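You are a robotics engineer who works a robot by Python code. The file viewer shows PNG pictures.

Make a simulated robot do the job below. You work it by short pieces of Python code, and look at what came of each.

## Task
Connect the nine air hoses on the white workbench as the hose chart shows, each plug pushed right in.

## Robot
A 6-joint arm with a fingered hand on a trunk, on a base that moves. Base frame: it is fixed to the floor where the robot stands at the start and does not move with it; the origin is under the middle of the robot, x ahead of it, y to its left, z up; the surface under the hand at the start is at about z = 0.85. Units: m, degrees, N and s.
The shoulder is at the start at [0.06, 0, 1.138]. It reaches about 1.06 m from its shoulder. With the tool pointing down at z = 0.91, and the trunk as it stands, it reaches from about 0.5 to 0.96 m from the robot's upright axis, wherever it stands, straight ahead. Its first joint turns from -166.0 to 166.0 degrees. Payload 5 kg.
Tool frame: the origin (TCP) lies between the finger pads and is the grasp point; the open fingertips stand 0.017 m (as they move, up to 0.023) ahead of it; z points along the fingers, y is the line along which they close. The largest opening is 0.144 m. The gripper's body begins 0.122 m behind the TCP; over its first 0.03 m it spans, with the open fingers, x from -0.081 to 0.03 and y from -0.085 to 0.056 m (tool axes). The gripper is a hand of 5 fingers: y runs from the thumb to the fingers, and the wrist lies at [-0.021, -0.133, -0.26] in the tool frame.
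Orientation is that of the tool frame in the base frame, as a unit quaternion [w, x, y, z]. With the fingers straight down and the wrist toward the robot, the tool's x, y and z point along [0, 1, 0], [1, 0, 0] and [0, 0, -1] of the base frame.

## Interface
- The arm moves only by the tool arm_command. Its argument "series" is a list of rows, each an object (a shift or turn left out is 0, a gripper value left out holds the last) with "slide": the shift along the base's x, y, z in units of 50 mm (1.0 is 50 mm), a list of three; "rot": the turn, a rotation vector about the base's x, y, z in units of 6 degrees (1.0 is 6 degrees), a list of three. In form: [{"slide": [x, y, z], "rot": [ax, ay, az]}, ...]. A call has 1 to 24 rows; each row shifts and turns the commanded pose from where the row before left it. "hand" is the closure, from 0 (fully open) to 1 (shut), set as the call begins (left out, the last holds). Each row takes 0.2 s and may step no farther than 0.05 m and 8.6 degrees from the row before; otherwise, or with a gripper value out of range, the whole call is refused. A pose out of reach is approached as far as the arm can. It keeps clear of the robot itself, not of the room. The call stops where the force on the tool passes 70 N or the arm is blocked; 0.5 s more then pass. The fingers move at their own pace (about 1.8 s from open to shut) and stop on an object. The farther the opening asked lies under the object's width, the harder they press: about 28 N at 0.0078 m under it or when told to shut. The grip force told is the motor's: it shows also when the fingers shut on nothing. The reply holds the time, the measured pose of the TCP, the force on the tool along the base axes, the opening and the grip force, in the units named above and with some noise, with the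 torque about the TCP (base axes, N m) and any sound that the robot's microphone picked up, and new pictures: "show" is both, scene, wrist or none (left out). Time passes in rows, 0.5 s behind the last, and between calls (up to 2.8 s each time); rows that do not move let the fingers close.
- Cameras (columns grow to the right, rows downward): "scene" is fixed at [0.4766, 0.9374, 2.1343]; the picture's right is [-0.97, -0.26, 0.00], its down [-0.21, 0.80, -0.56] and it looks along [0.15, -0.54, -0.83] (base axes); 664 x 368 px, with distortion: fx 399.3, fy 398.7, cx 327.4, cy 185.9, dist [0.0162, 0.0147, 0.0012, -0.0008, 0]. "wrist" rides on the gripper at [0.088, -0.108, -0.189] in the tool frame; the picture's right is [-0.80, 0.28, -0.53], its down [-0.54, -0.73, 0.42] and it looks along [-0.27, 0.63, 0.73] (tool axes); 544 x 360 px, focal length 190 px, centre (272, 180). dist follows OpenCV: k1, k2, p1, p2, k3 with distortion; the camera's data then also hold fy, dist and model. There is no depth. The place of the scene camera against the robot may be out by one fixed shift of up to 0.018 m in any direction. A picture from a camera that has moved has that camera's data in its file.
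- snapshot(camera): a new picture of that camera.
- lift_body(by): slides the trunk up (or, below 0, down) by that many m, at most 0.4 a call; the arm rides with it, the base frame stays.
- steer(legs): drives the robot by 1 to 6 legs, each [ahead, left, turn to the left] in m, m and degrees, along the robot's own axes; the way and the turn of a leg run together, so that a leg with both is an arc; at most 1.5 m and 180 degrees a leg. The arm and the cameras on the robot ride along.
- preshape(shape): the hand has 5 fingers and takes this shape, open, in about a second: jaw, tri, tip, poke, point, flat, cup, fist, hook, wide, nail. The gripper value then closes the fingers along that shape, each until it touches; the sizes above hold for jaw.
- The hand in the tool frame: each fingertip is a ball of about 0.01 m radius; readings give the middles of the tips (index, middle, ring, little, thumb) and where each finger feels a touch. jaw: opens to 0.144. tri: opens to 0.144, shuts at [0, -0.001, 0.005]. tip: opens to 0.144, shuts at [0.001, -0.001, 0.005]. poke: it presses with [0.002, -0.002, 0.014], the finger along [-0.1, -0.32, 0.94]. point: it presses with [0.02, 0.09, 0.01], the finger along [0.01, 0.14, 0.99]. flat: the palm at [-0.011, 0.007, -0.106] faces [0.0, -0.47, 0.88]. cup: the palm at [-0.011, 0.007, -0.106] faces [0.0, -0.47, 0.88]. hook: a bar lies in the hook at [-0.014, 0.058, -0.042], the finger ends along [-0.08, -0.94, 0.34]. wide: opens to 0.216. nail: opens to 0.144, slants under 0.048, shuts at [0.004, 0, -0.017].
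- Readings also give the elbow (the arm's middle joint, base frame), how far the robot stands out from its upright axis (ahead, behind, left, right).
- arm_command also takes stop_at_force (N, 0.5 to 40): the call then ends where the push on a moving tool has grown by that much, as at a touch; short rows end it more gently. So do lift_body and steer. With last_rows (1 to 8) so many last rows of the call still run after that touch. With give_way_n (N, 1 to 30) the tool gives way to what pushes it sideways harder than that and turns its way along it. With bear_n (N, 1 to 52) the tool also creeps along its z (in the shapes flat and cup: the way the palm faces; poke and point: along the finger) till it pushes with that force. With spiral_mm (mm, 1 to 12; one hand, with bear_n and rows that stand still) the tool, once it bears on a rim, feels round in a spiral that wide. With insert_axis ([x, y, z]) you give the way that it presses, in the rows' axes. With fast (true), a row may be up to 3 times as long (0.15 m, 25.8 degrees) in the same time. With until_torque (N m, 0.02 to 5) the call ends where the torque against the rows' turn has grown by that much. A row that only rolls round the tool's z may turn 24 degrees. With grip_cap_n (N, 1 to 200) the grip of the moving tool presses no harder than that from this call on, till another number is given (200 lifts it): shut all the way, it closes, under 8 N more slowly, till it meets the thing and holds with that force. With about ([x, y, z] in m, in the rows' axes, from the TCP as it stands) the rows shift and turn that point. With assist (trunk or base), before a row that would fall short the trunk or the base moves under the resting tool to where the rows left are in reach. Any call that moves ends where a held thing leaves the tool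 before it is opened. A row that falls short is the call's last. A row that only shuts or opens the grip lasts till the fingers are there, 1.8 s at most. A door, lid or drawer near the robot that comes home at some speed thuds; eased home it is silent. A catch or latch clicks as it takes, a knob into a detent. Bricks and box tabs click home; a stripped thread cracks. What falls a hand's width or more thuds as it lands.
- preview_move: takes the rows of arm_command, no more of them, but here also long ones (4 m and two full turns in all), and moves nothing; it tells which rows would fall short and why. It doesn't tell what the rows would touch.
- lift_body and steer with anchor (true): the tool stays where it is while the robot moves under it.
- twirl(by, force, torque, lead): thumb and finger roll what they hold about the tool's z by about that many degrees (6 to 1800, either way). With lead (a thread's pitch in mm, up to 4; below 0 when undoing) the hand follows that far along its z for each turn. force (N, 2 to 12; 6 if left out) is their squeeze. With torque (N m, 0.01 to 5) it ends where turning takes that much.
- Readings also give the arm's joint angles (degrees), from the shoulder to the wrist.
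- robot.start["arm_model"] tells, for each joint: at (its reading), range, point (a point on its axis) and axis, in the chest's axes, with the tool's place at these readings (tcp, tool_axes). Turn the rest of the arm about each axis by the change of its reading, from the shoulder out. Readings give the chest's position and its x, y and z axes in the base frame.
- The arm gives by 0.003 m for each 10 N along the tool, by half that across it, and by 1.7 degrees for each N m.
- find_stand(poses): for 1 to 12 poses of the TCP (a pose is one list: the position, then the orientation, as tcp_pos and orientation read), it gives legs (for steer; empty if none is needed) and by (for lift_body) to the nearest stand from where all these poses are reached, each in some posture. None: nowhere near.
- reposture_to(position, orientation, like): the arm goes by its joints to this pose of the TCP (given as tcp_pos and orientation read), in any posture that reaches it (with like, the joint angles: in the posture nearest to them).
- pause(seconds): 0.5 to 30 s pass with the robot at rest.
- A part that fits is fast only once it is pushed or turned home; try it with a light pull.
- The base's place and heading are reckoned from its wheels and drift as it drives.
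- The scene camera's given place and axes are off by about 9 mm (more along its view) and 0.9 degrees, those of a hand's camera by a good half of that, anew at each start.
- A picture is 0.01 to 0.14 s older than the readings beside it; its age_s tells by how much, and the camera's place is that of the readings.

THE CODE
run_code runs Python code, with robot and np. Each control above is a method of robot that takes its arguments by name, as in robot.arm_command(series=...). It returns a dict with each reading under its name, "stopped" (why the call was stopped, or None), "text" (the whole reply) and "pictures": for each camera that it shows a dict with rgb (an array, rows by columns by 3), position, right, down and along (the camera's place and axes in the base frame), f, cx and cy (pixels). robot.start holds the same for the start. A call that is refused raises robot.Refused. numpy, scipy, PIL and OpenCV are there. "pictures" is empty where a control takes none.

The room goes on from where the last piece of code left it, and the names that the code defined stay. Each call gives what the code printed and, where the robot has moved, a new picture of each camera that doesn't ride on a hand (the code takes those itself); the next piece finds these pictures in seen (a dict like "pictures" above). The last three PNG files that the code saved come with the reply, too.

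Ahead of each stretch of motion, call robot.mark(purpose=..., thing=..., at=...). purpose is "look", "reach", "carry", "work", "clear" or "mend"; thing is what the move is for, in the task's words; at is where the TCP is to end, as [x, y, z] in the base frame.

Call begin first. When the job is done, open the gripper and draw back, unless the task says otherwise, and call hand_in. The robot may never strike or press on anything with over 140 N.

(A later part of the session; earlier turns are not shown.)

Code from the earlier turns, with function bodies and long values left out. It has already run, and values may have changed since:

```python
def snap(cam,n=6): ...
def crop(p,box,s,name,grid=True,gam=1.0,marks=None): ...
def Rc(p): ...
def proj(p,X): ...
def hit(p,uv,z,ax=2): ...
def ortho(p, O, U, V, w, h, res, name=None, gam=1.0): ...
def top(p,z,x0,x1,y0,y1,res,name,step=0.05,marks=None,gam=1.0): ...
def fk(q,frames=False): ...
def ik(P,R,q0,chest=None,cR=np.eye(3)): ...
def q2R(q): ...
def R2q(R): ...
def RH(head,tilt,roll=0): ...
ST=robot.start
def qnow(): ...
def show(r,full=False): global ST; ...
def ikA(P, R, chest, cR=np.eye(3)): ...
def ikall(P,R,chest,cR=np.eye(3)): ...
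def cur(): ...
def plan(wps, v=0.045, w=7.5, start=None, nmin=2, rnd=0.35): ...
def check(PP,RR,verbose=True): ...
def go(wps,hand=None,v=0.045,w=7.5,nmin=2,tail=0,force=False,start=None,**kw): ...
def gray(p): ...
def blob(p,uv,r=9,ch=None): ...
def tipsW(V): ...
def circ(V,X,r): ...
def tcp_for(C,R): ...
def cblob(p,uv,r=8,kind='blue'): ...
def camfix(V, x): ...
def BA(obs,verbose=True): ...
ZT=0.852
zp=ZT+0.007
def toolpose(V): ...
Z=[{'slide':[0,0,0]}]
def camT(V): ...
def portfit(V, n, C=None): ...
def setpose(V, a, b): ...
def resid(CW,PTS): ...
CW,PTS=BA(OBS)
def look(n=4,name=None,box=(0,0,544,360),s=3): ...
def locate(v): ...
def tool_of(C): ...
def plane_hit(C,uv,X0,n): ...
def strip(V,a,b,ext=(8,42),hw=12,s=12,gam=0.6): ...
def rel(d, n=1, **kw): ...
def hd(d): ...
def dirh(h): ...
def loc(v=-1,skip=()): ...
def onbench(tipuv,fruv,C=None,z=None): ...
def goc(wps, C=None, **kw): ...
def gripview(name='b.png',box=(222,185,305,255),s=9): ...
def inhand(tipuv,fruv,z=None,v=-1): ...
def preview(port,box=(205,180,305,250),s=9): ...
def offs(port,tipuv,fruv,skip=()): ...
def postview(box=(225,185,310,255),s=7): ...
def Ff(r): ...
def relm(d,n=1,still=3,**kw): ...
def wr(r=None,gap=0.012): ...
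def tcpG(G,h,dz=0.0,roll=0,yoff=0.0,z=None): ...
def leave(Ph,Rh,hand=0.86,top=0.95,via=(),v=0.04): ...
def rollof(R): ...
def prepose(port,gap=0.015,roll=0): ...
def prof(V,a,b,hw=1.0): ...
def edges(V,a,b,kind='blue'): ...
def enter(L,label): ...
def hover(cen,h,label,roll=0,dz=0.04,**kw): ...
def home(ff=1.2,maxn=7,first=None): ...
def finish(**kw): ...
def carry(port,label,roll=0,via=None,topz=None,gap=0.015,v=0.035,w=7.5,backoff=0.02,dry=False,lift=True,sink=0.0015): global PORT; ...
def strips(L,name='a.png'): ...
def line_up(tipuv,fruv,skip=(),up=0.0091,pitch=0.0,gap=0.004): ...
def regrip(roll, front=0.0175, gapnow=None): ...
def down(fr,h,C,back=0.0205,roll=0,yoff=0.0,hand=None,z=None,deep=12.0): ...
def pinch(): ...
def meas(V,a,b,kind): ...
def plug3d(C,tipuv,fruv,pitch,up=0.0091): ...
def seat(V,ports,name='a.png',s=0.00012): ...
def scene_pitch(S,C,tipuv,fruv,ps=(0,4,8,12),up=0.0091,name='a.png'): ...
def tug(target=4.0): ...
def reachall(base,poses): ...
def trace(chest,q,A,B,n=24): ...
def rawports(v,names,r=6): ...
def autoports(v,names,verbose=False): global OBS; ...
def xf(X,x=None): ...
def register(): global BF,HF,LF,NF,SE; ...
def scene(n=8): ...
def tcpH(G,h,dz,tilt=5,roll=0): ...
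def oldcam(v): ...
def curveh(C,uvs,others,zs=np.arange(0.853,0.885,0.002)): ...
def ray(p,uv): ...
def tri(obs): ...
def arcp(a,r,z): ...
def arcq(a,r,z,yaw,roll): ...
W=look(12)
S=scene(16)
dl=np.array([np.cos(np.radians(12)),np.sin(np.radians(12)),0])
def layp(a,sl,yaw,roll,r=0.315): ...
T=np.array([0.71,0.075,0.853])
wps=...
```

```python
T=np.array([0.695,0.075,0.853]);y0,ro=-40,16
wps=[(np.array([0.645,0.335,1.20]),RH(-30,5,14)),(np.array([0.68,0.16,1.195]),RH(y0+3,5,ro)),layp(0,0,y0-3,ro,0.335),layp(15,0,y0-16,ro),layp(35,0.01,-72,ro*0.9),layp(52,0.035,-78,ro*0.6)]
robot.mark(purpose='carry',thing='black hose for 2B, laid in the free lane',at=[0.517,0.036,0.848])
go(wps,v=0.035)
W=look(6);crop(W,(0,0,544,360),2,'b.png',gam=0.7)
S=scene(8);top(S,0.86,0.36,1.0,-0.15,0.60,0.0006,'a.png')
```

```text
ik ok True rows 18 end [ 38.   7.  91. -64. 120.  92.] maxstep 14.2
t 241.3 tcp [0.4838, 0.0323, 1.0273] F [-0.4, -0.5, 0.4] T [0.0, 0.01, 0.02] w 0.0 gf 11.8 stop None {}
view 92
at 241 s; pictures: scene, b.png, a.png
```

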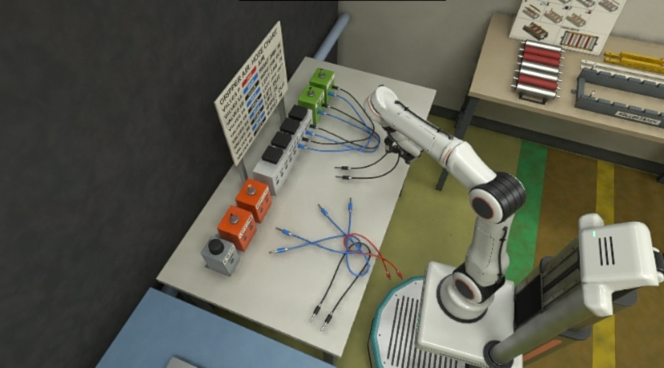

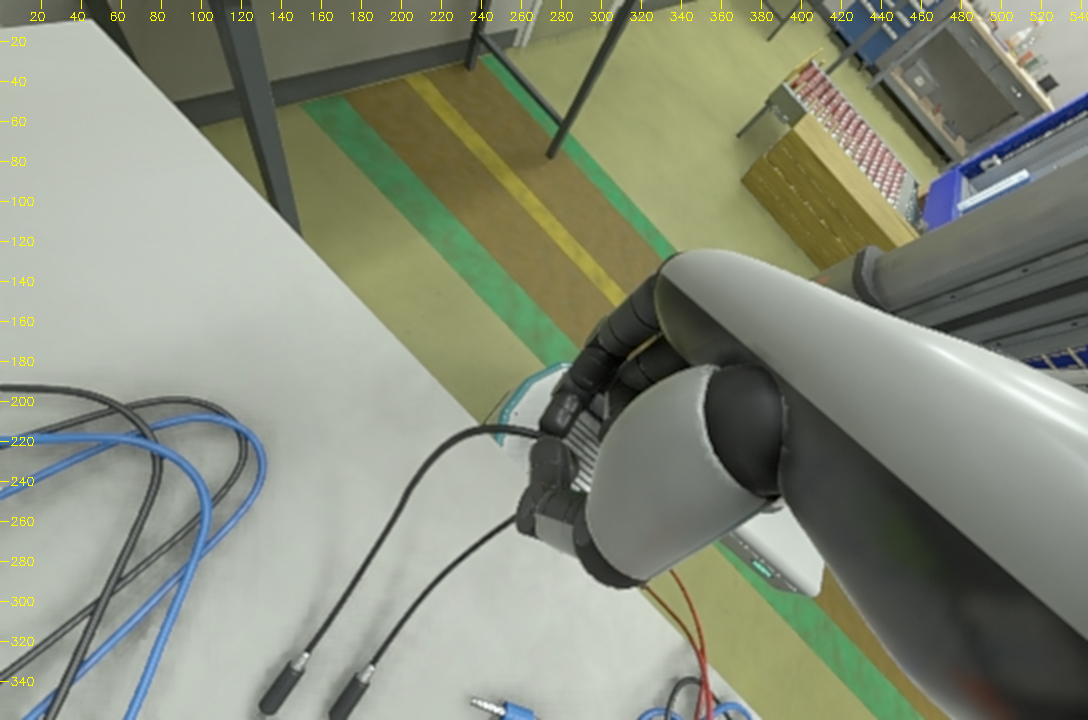

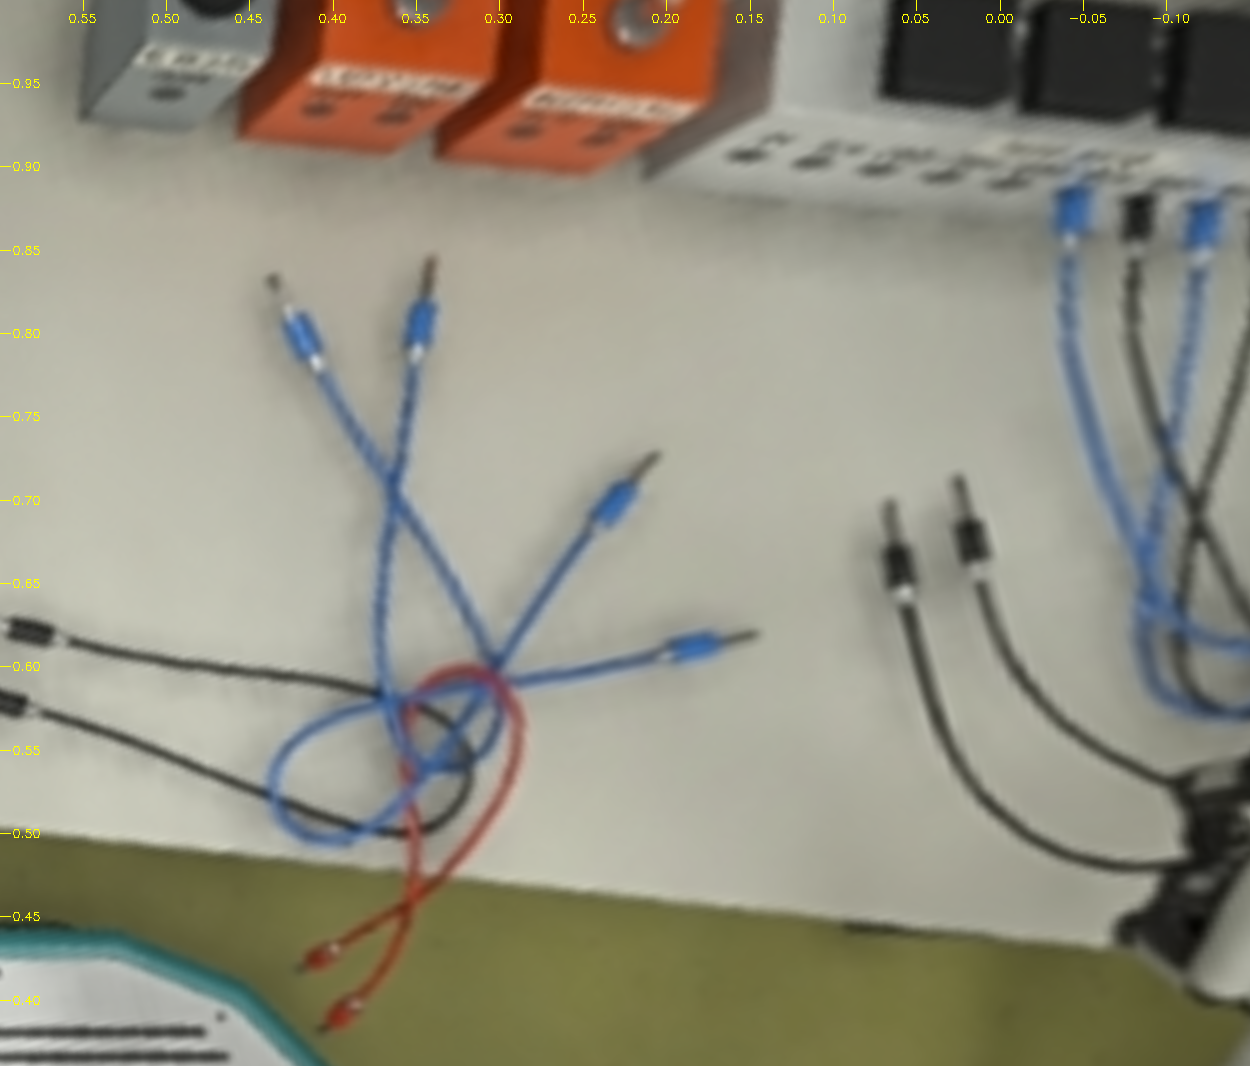

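```python
Pe,Re=tcpH([0.515,0.045],-74,0.003)
wps=[(np.array([0.478,0.033,0.93]),RH(-77,5,4)),(np.array([0.492,0.038,0.875]),RH(-75,5,1)),(Pe,Re)]
go(wps,v=0.03)
W=look(6);crop(W,(0,0,544,360),2,'b.png',gam=0.7)
S=scene(16);top(S,0.86,0.36,1.0,-0.15,0.60,0.0006,'a.png');crop(S,(325,220,410,290),13,'c.png',gam=0.8)
```

```text
ik ok True rows 8 end [ 31.  21. 101. -60. 100. 114.] maxstep 4.0
t 243.3 tcp [0.5181, 0.0485, 0.8505] F [0.9, -0.5, -0.3] T [0.04, -0.01, -0.02] w 0.0 gf 12.5 stop None {}
view 93
at 243 s; pictures: scene, b.png, a.png, c.png
```

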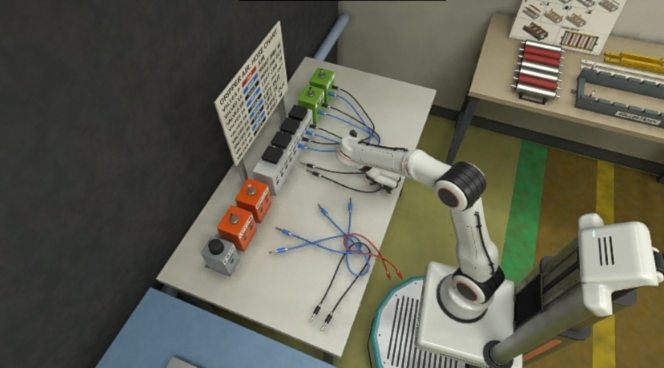

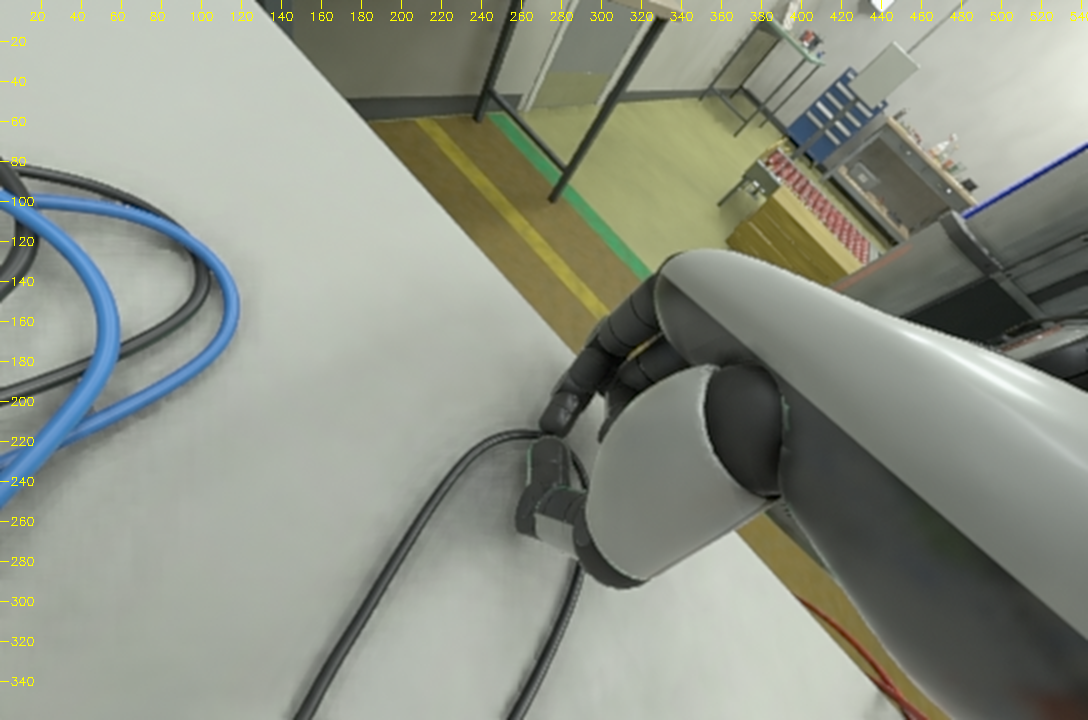

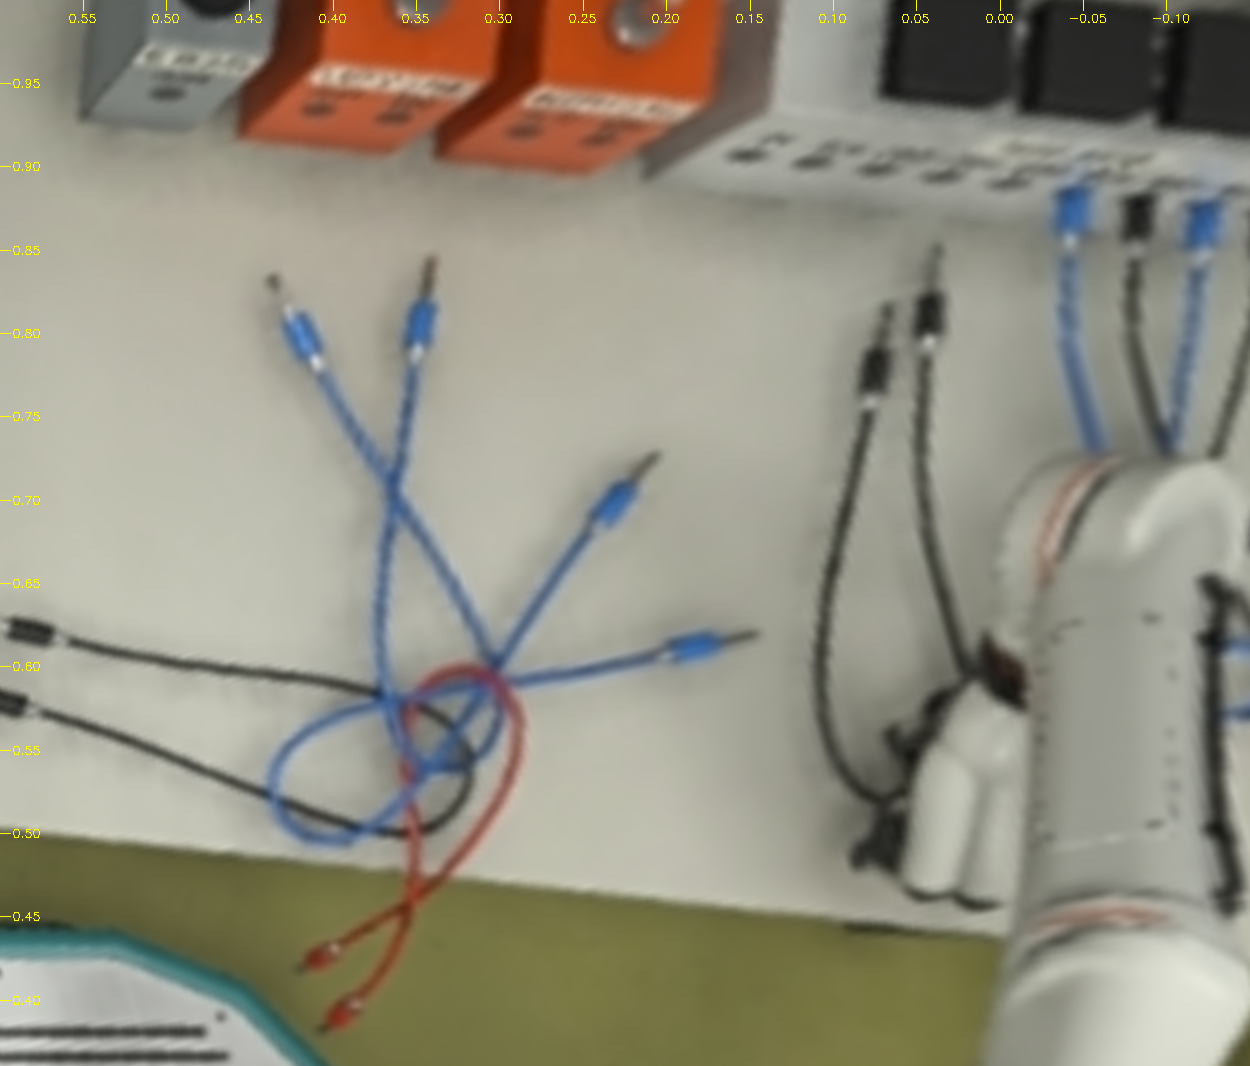

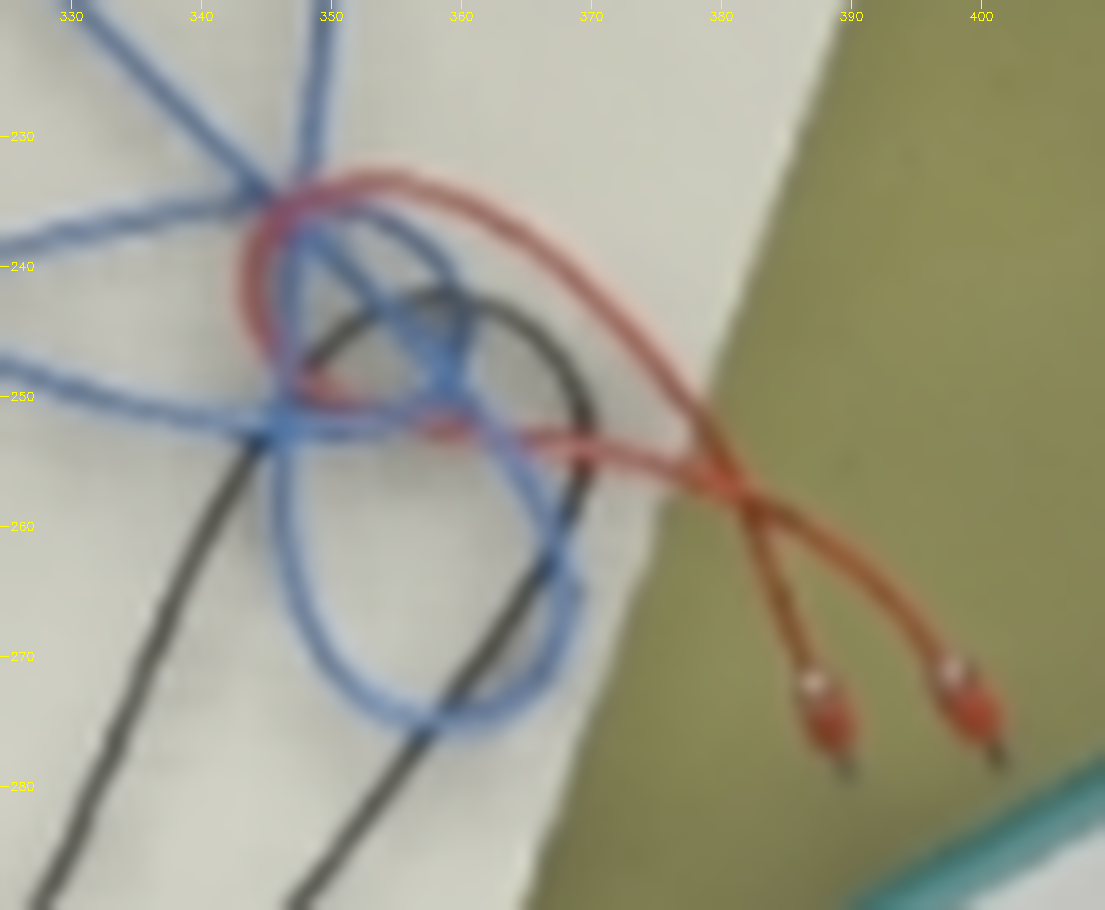

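```python
Pe,Re=tcpH([0.503,0.036],-46,0.003)
go([(Pe,Re)],v=0.03)
S=scene(16);top(S,0.86,0.42,0.95,-0.1,0.35,0.0005,'a.png')
```

```text
ik ok True rows 5 end [ 31.  10. 116. -63.  79. 105.] maxstep 5.9
t 244.8 tcp [0.4965, 0.0349, 0.8491] F [0.5, 0.6, 0.3] T [0.0, -0.02, -0.06] w 0.0 gf 12.1 stop None {}
at 245 s; pictures: scene, a.png
```

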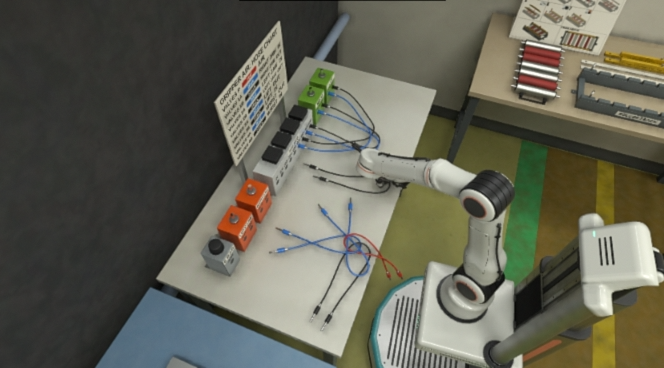

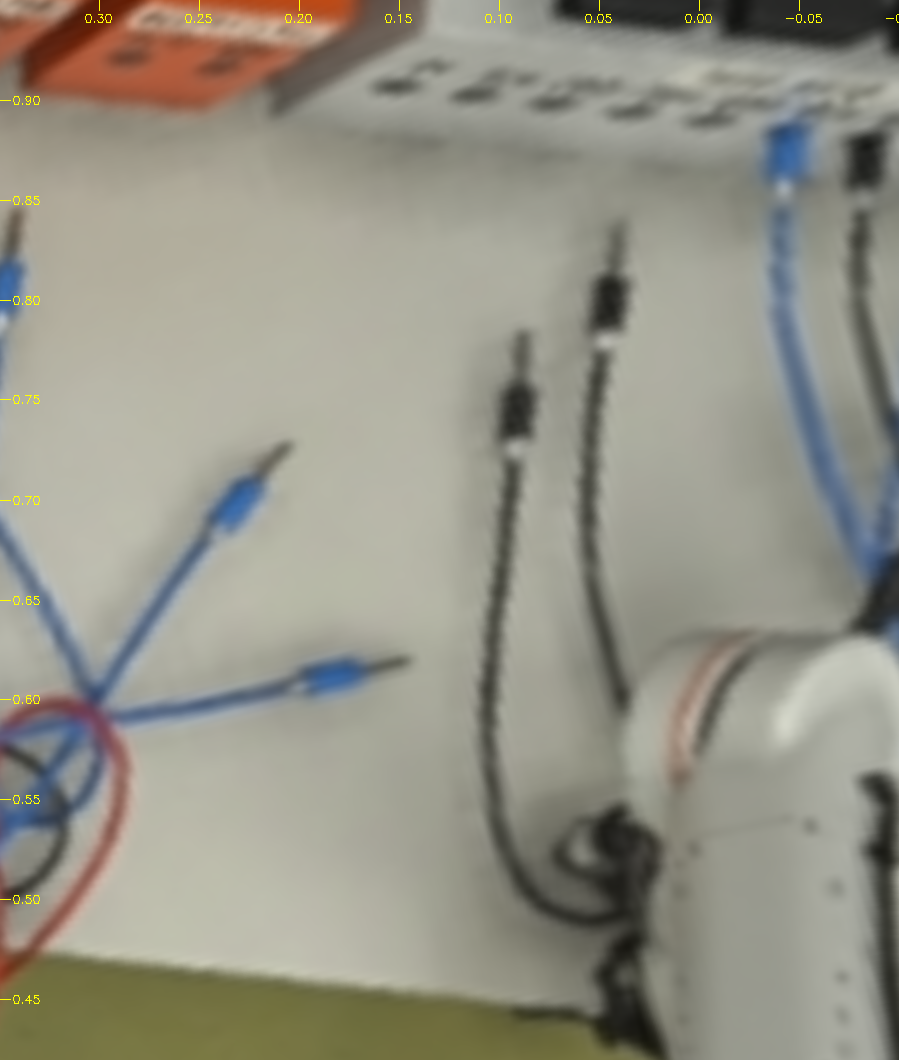

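```python
P,R=cur()
Ph,Rh=RH(10,5,0),None
Ph,Rh=tcpH([0.57,0.305],10,0.085)
wps=[(P+[0,0,0.004],R),(P+[0.003,0.003,0.04],R),(np.array([0.53,0.15,0.94]),RH(-20,5,0)),(Ph,Rh)]
rows,PP,RR=plan(wps,0.04,7.5);check(PP,RR);print(robot.preview_move(series=rows)['text'][:200])
```

```text
ik ok True rows 10 end [ -5. -15. 130. -63.  75.  85.] maxstep 5.7
every row is in reach
fingertips at the last pose, as now bent (base frame): [[0.575, 0.295, 0.946], [0.55, 0.302, 1.012], [0.525, 0.301, 1.02], [0.509, 0.3, 1.026], [0.569, 0.315, 0.949]]
at 245 s; pictures: scene
```

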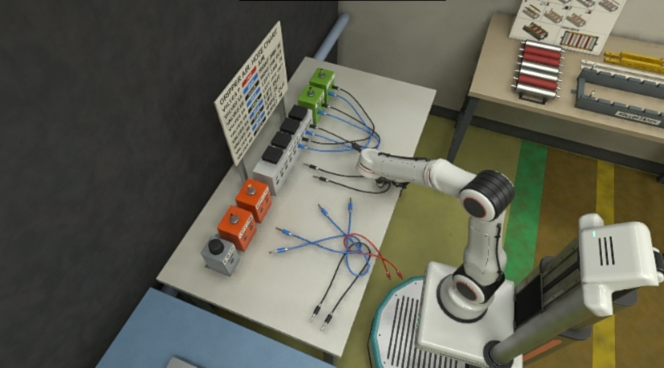

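```python
robot.mark(purpose='mend',thing='red hose hanging over the bench edge, its bend',at=[0.57,0.305,0.875])
r=show(robot.arm_command(series=Z*2+rows,hand=0.86))
W=look(12);crop(W,(190,150,330,290),8,'b.png',gam=0.7)
S=scene(16);top(S,0.86,0.36,1.0,-0.15,0.60,0.0006,'a.png')
```

```text
t 248.2 tcp [0.5708, 0.3012, 0.9321] F [1.6, 0.2, 0.1] T [-0.01, 0.05, -0.02] w 0.0212 gf 0.1 stop None {}
view 94
at 248 s; pictures: scene, b.png, a.png
```

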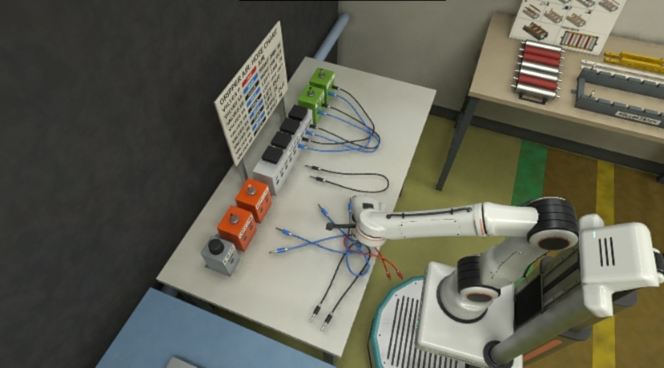

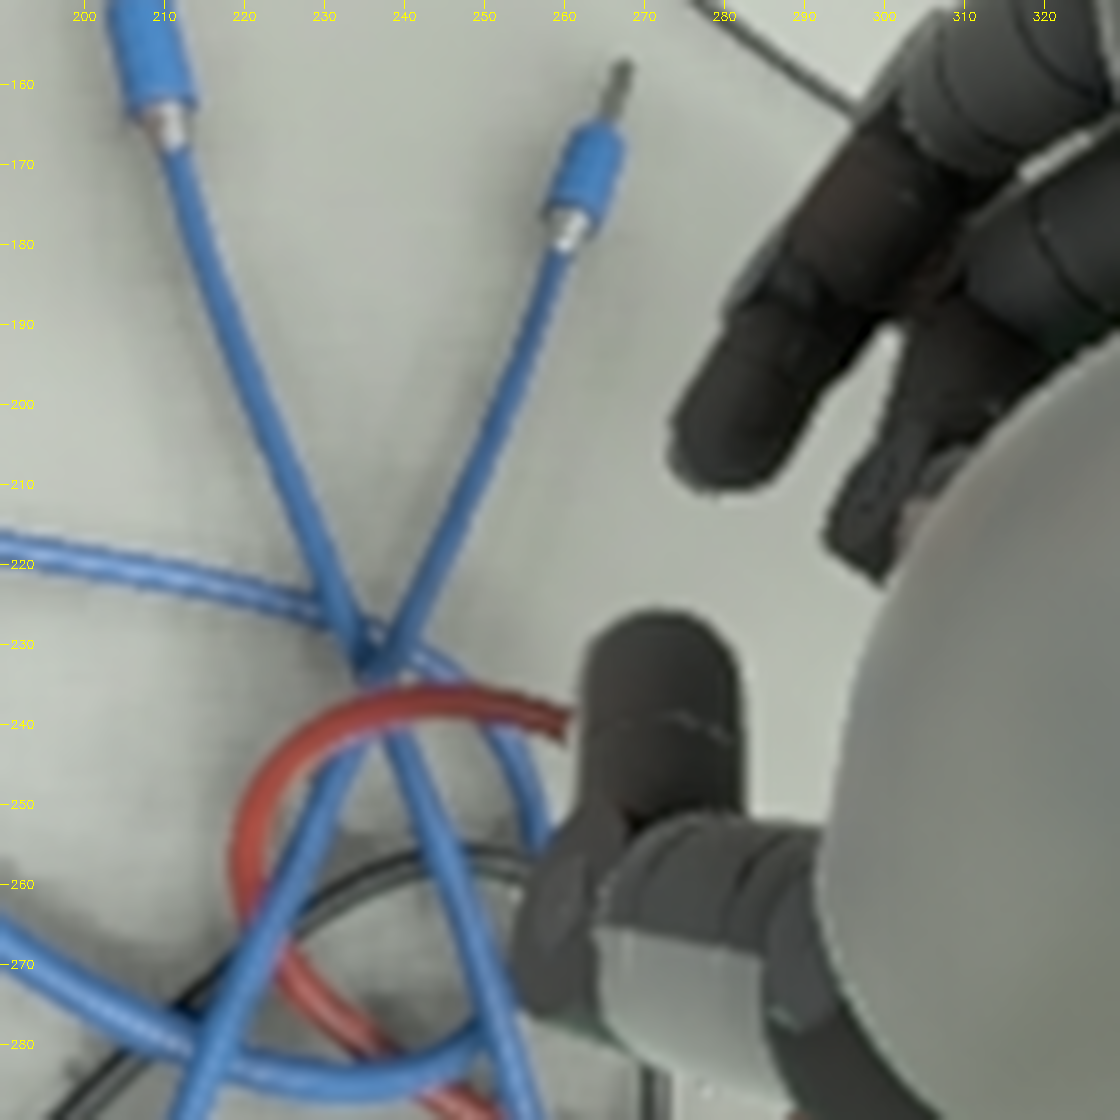

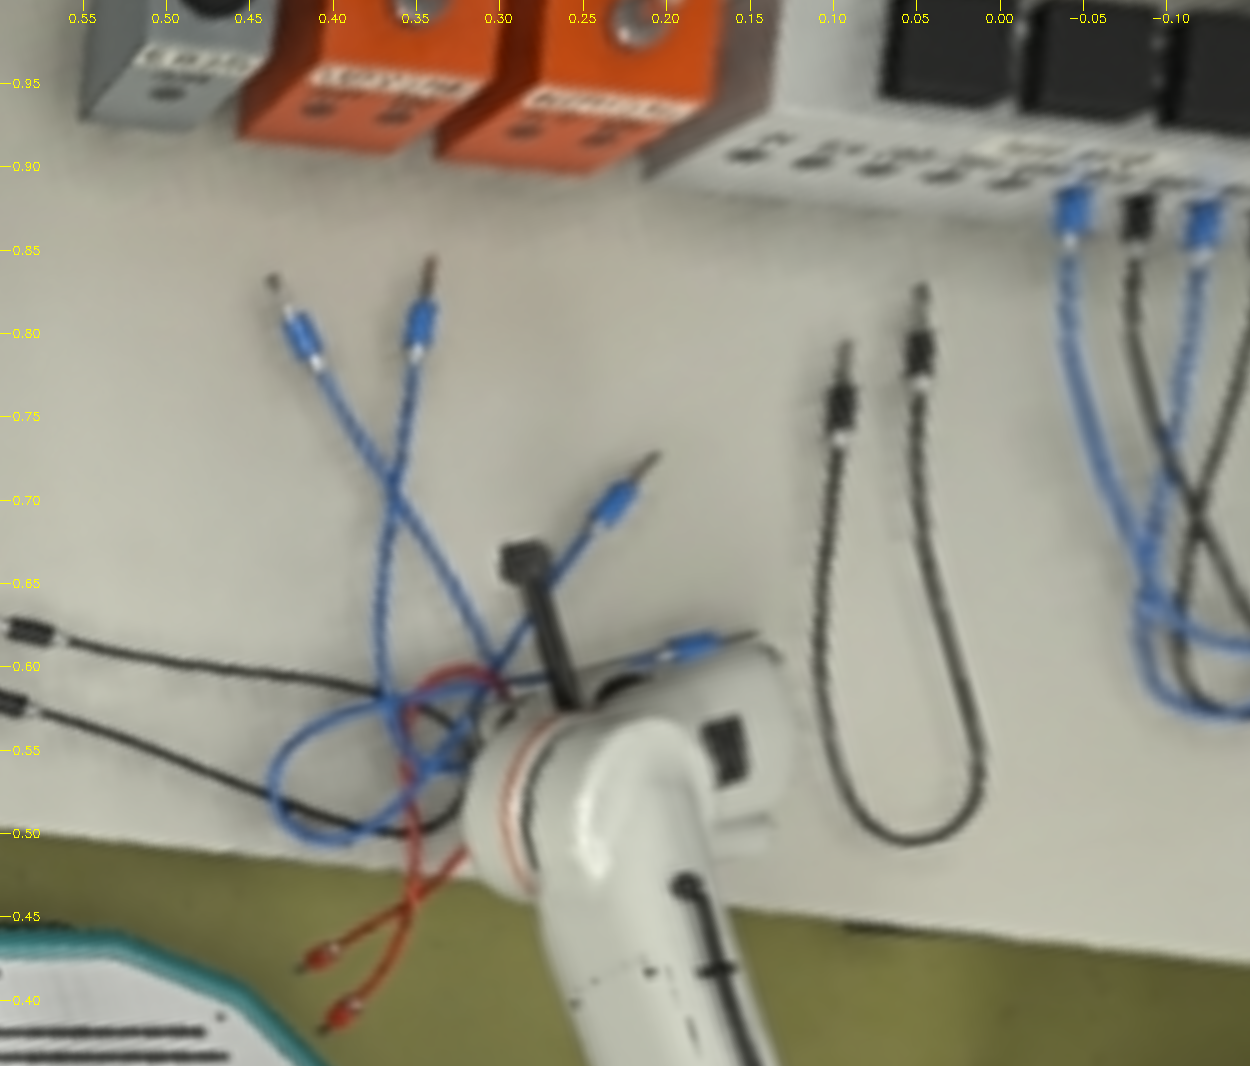

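```python
crop(W,(0,0,544,360),2,'b.png',gam=0.7)
try: C=loc()
except Exception as e: print(e);C=camfix(W,CW)
print(tool_of(C)[0]-cur()[0])
sc=np.array([(345.3,246.5),(344,243),(344,240),(345.2,237),(348,234.7),(352,233.3),(356,233.4),(360,235.3),(365,238.8),(370,243.5),(375,249)])
tt=np.linspace(0,len(sc)-1,300);scd=np.c_[np.interp(tt,range(len(sc)),sc[:,0]),np.interp(tt,range(len(sc)),sc[:,1])]
for uv in [(221,258),(222.5,250),(228,242),(236,238.5),(245,237.3),(253,238),(260,240)]:
    res=[]
    for z in np.arange(0.855,0.92,0.001):
        X=hit(C,uv,z);p=proj(S,X)[0];res.append((np.linalg.norm(scd-p,axis=1).min(),z,X))
    res.sort(key=lambda a:a[0]);print(uv,np.round(res[0][2],4),round(res[0][0],2),[round(a[1],3) for a in res[:6]])
for a,b in [((264,171),None)]: print(hit(C,(263.5,171),zp),hit(C,(208.5,155),zp))
```

```text
loc [ 0.3  -0.2  -0.86 -0.03  0.   -0.09] n 6 rms 0.60
[-0.0003  0.0006  0.0006]
(221, 258) [0.589  0.3487 0.872 ] 0.02 [np.float64(0.872), np.float64(0.87), np.float64(0.869), np.float64(0.871), np.float64(0.873), np.float64(0.874)]
(222.5, 250) [0.5939 0.3421 0.879 ] 0.02 [np.float64(0.879), np.float64(0.878), np.float64(0.88), np.float64(0.877), np.float64(0.881), np.float64(0.876)]
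(228, 242) [0.5949 0.3335 0.888 ] 0.04 [np.float64(0.888), np.float64(0.887), np.float64(0.889), np.float64(0.886), np.float64(0.89), np.float64(0.885)]
(236, 238.5) [0.5909 0.3291 0.901 ] 0.01 [np.float64(0.901), np.float64(0.902), np.float64(0.9), np.float64(0.903), np.float64(0.899), np.float64(0.904)]
(245, 237.3) [0.5841 0.3251 0.91  ] 0.01 [np.float64(0.91), np.float64(0.911), np.float64(0.909), np.float64(0.912), np.float64(0.908), np.float64(0.913)]
(253, 238) [0.5763 0.3216 0.914 ] 0.02 [np.float64(0.914), np.float64(0.915), np.float64(0.913), np.float64(0.916), np.float64(0.912), np.float64(0.917)]
(260, 240) [0.5685 0.3197 0.917 ] 0.04 [np.float64(0.917), np.float64(0.918), np.float64(0.919), np.float64(0.92), np.float64(0.916), np.float64(0.915)]
[0.6122 0.1804 0.859 ] [0.7001 0.2292 0.859 ]
at 248 s; pictures: b.png
```

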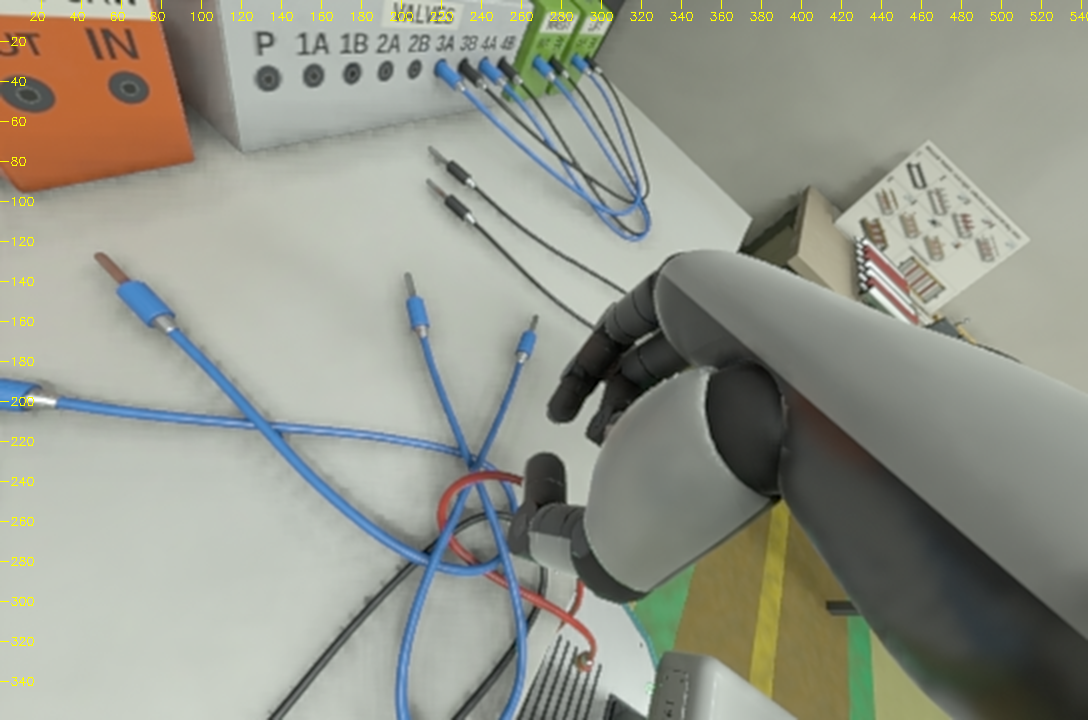

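```python
C94=C
G=hit(C,(249,237.5),0.9115);print(G)
Rg=RH(20,-5,0);Pg=G+[0,0,0.002]-Rg@np.array([0.0035,-0.002,-0.0165])
goc([(Pg+[0,0,0.016],Rg),(Pg,Rg)],C,v=0.02)
W=look(8);C=loc()
P,R=tool_of(C);mk=proj(C,np.array([G,P+R@np.array([0.0035,-0.002,-0.0165])]+[hit(C94,(249,237.5),z) for z in (0.9015,0.9215)]));print(mk)
crop(W,(230,180,320,270),11,'b.png',gam=0.7,marks=mk);print(ST['fingertips'])
```

```text
[0.5802 0.323  0.9115]
ik ok True rows 4 end [ -8.  -8. 128. -63.  74.  77.] maxstep 5.3
t 249.5 tcp [0.576, 0.3201, 0.8972] F [0.2, -0.3, 0.1] T [-0.01, -0.01, 0.0] w 0.0212 gf 0.1 stop None {}
view 95
loc [ 0.76  0.14  0.19  0.04 -0.09 -0.08] n 2 rms 0.69
[[274.561  219.1611]
 [276.4113 219.3716]
 [272.297  220.0394]
 [277.0601 218.1916]]
[[0.005, 0.0205, -0.016], [-0.0114, -0.0064, -0.0674], [-0.0346, -0.0098, -0.079], [-0.0519, -0.0126, -0.0882], [0.0034, -0.022, -0.0182]]
at 249 s; pictures: scene, b.png
```

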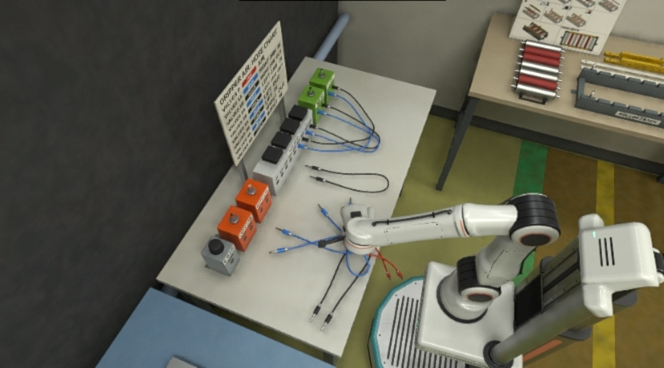

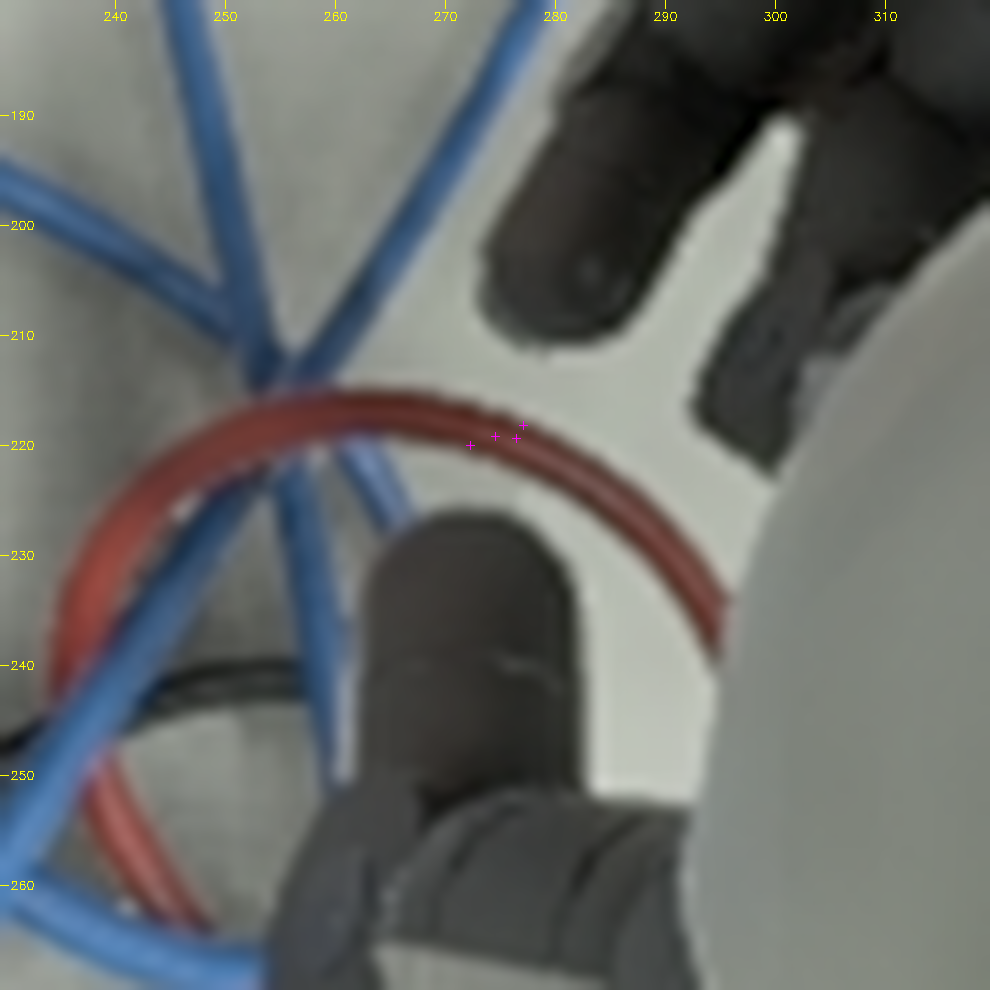

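```python
r=show(robot.arm_command(series=Z*3,hand=1.0,grip_cap_n=14));print(r['fingertips'][0],r['fingertips'][4])
W=look(8);crop(W,(230,180,320,270),11,'b.png',gam=0.7)
```

```text
t 251.8 tcp [0.5751, 0.3196, 0.8963] F [-0.5, -0.5, 0.7] T [-0.01, -0.03, 0.0] w 0.0 gf 14.1 stop None {'mean force': [0.07, -0.03, -0.08]}
[0.0046, 0.0085, -0.0154] [0.0025, -0.0136, -0.0169]
view 96
at 252 s; pictures: scene, b.png
```

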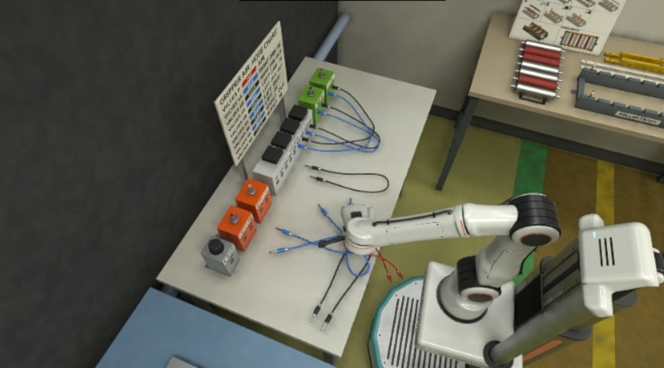

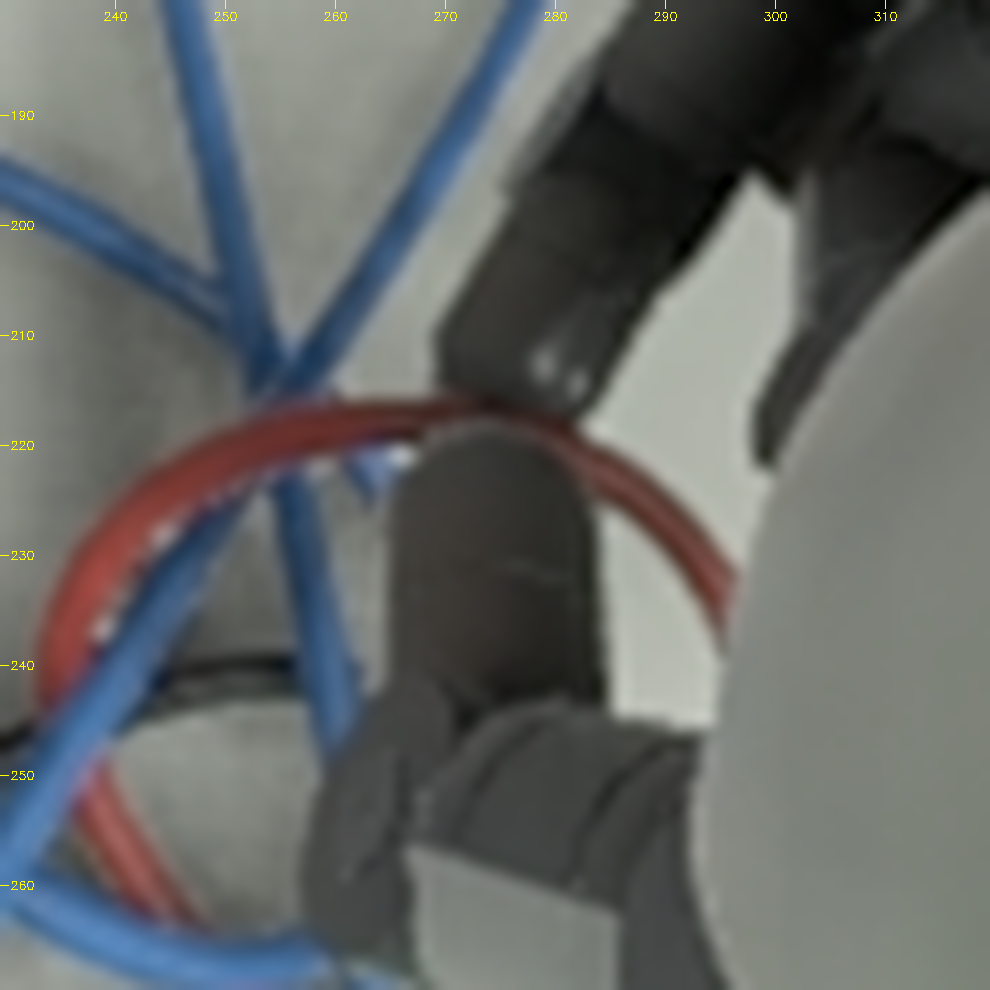

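```python
P,R=cur()
robot.mark(purpose='mend',thing='red hose, back onto the bench and out of the pile',at=[0.70,0.37,1.22])
go([(np.array([0.625,0.33,0.97]),RH(20,0,0)),(np.array([0.675,0.345,1.07]),RH(18,5,0))],v=0.028)
W=look(6);crop(W,(0,0,544,360),2,'b.png',gam=0.7)
S=scene(8);crop(S,(250,170,420,330),6,'a.png')
```

```text
ik ok True rows 9 end [ -8.  -4. 100. -63.  90.  62.] maxstep 4.3
t 254.0 tcp [0.6736, 0.3463, 1.0673] F [-0.7, 0.5, -0.3] T [-0.01, 0.0, -0.01] w 0.0 gf 13.9 stop None {}
view 97
at 255 s; pictures: scene, b.png, a.png
```

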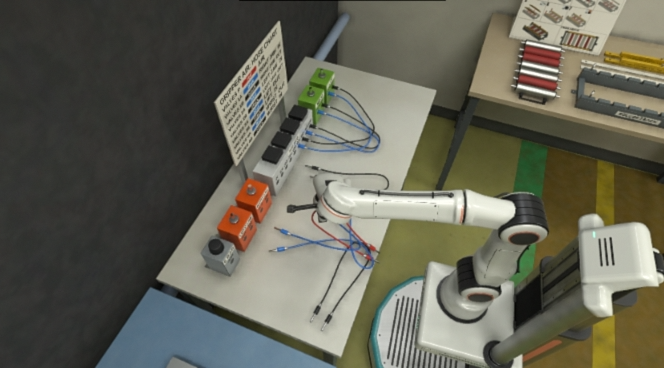

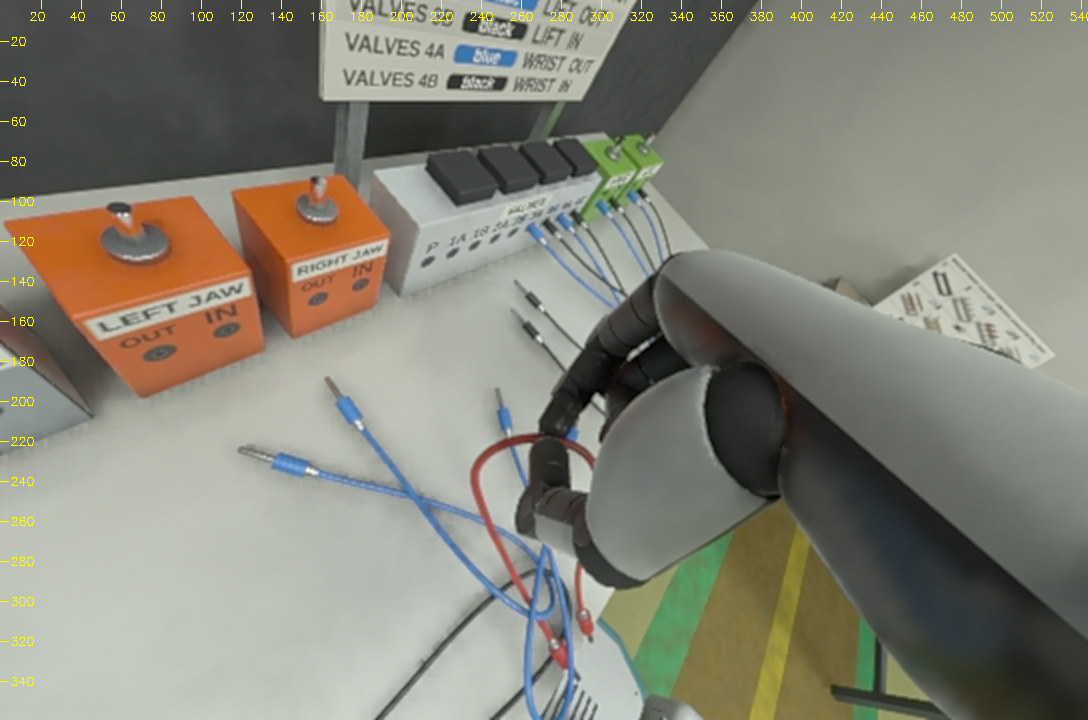

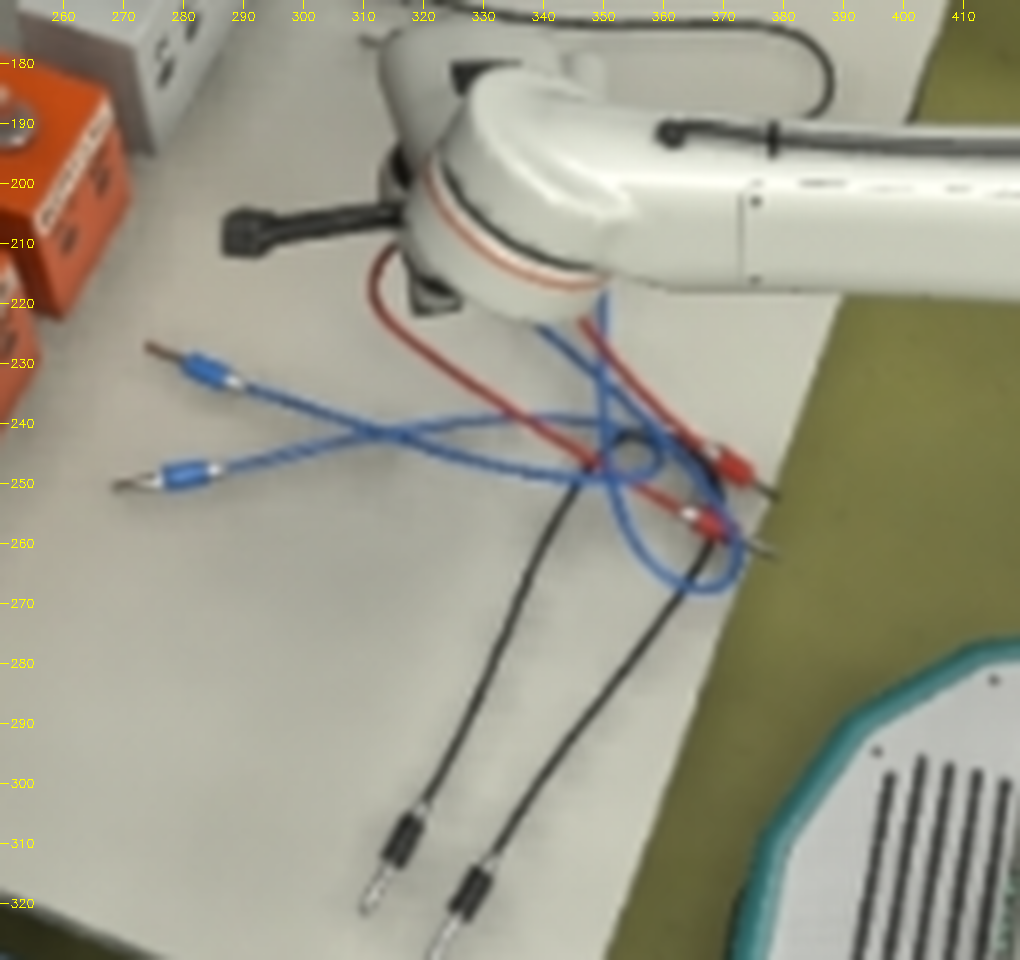

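```python
go([(np.array([0.68,0.35,1.13]),RH(16,5,0)),(np.array([0.665,0.355,1.20]),RH(12,5,2))],v=0.022)
W=look(3);crop(W,(140,160,340,360),5,'b.png',gam=0.7)
S=scene(8);crop(S,(250,170,420,330),6,'a.png')
```

```text
ik ok True rows 8 end [ -9.   0.  77. -74. 118.  44.] maxstep 5.0
t 257.3 tcp [0.6668, 0.3543, 1.201] F [0.5, -0.4, 0.0] T [0.02, 0.02, 0.02] w 0.0 gf 14.0 stop None {}
view 98
at 265 s; pictures: scene, b.png, a.png
```

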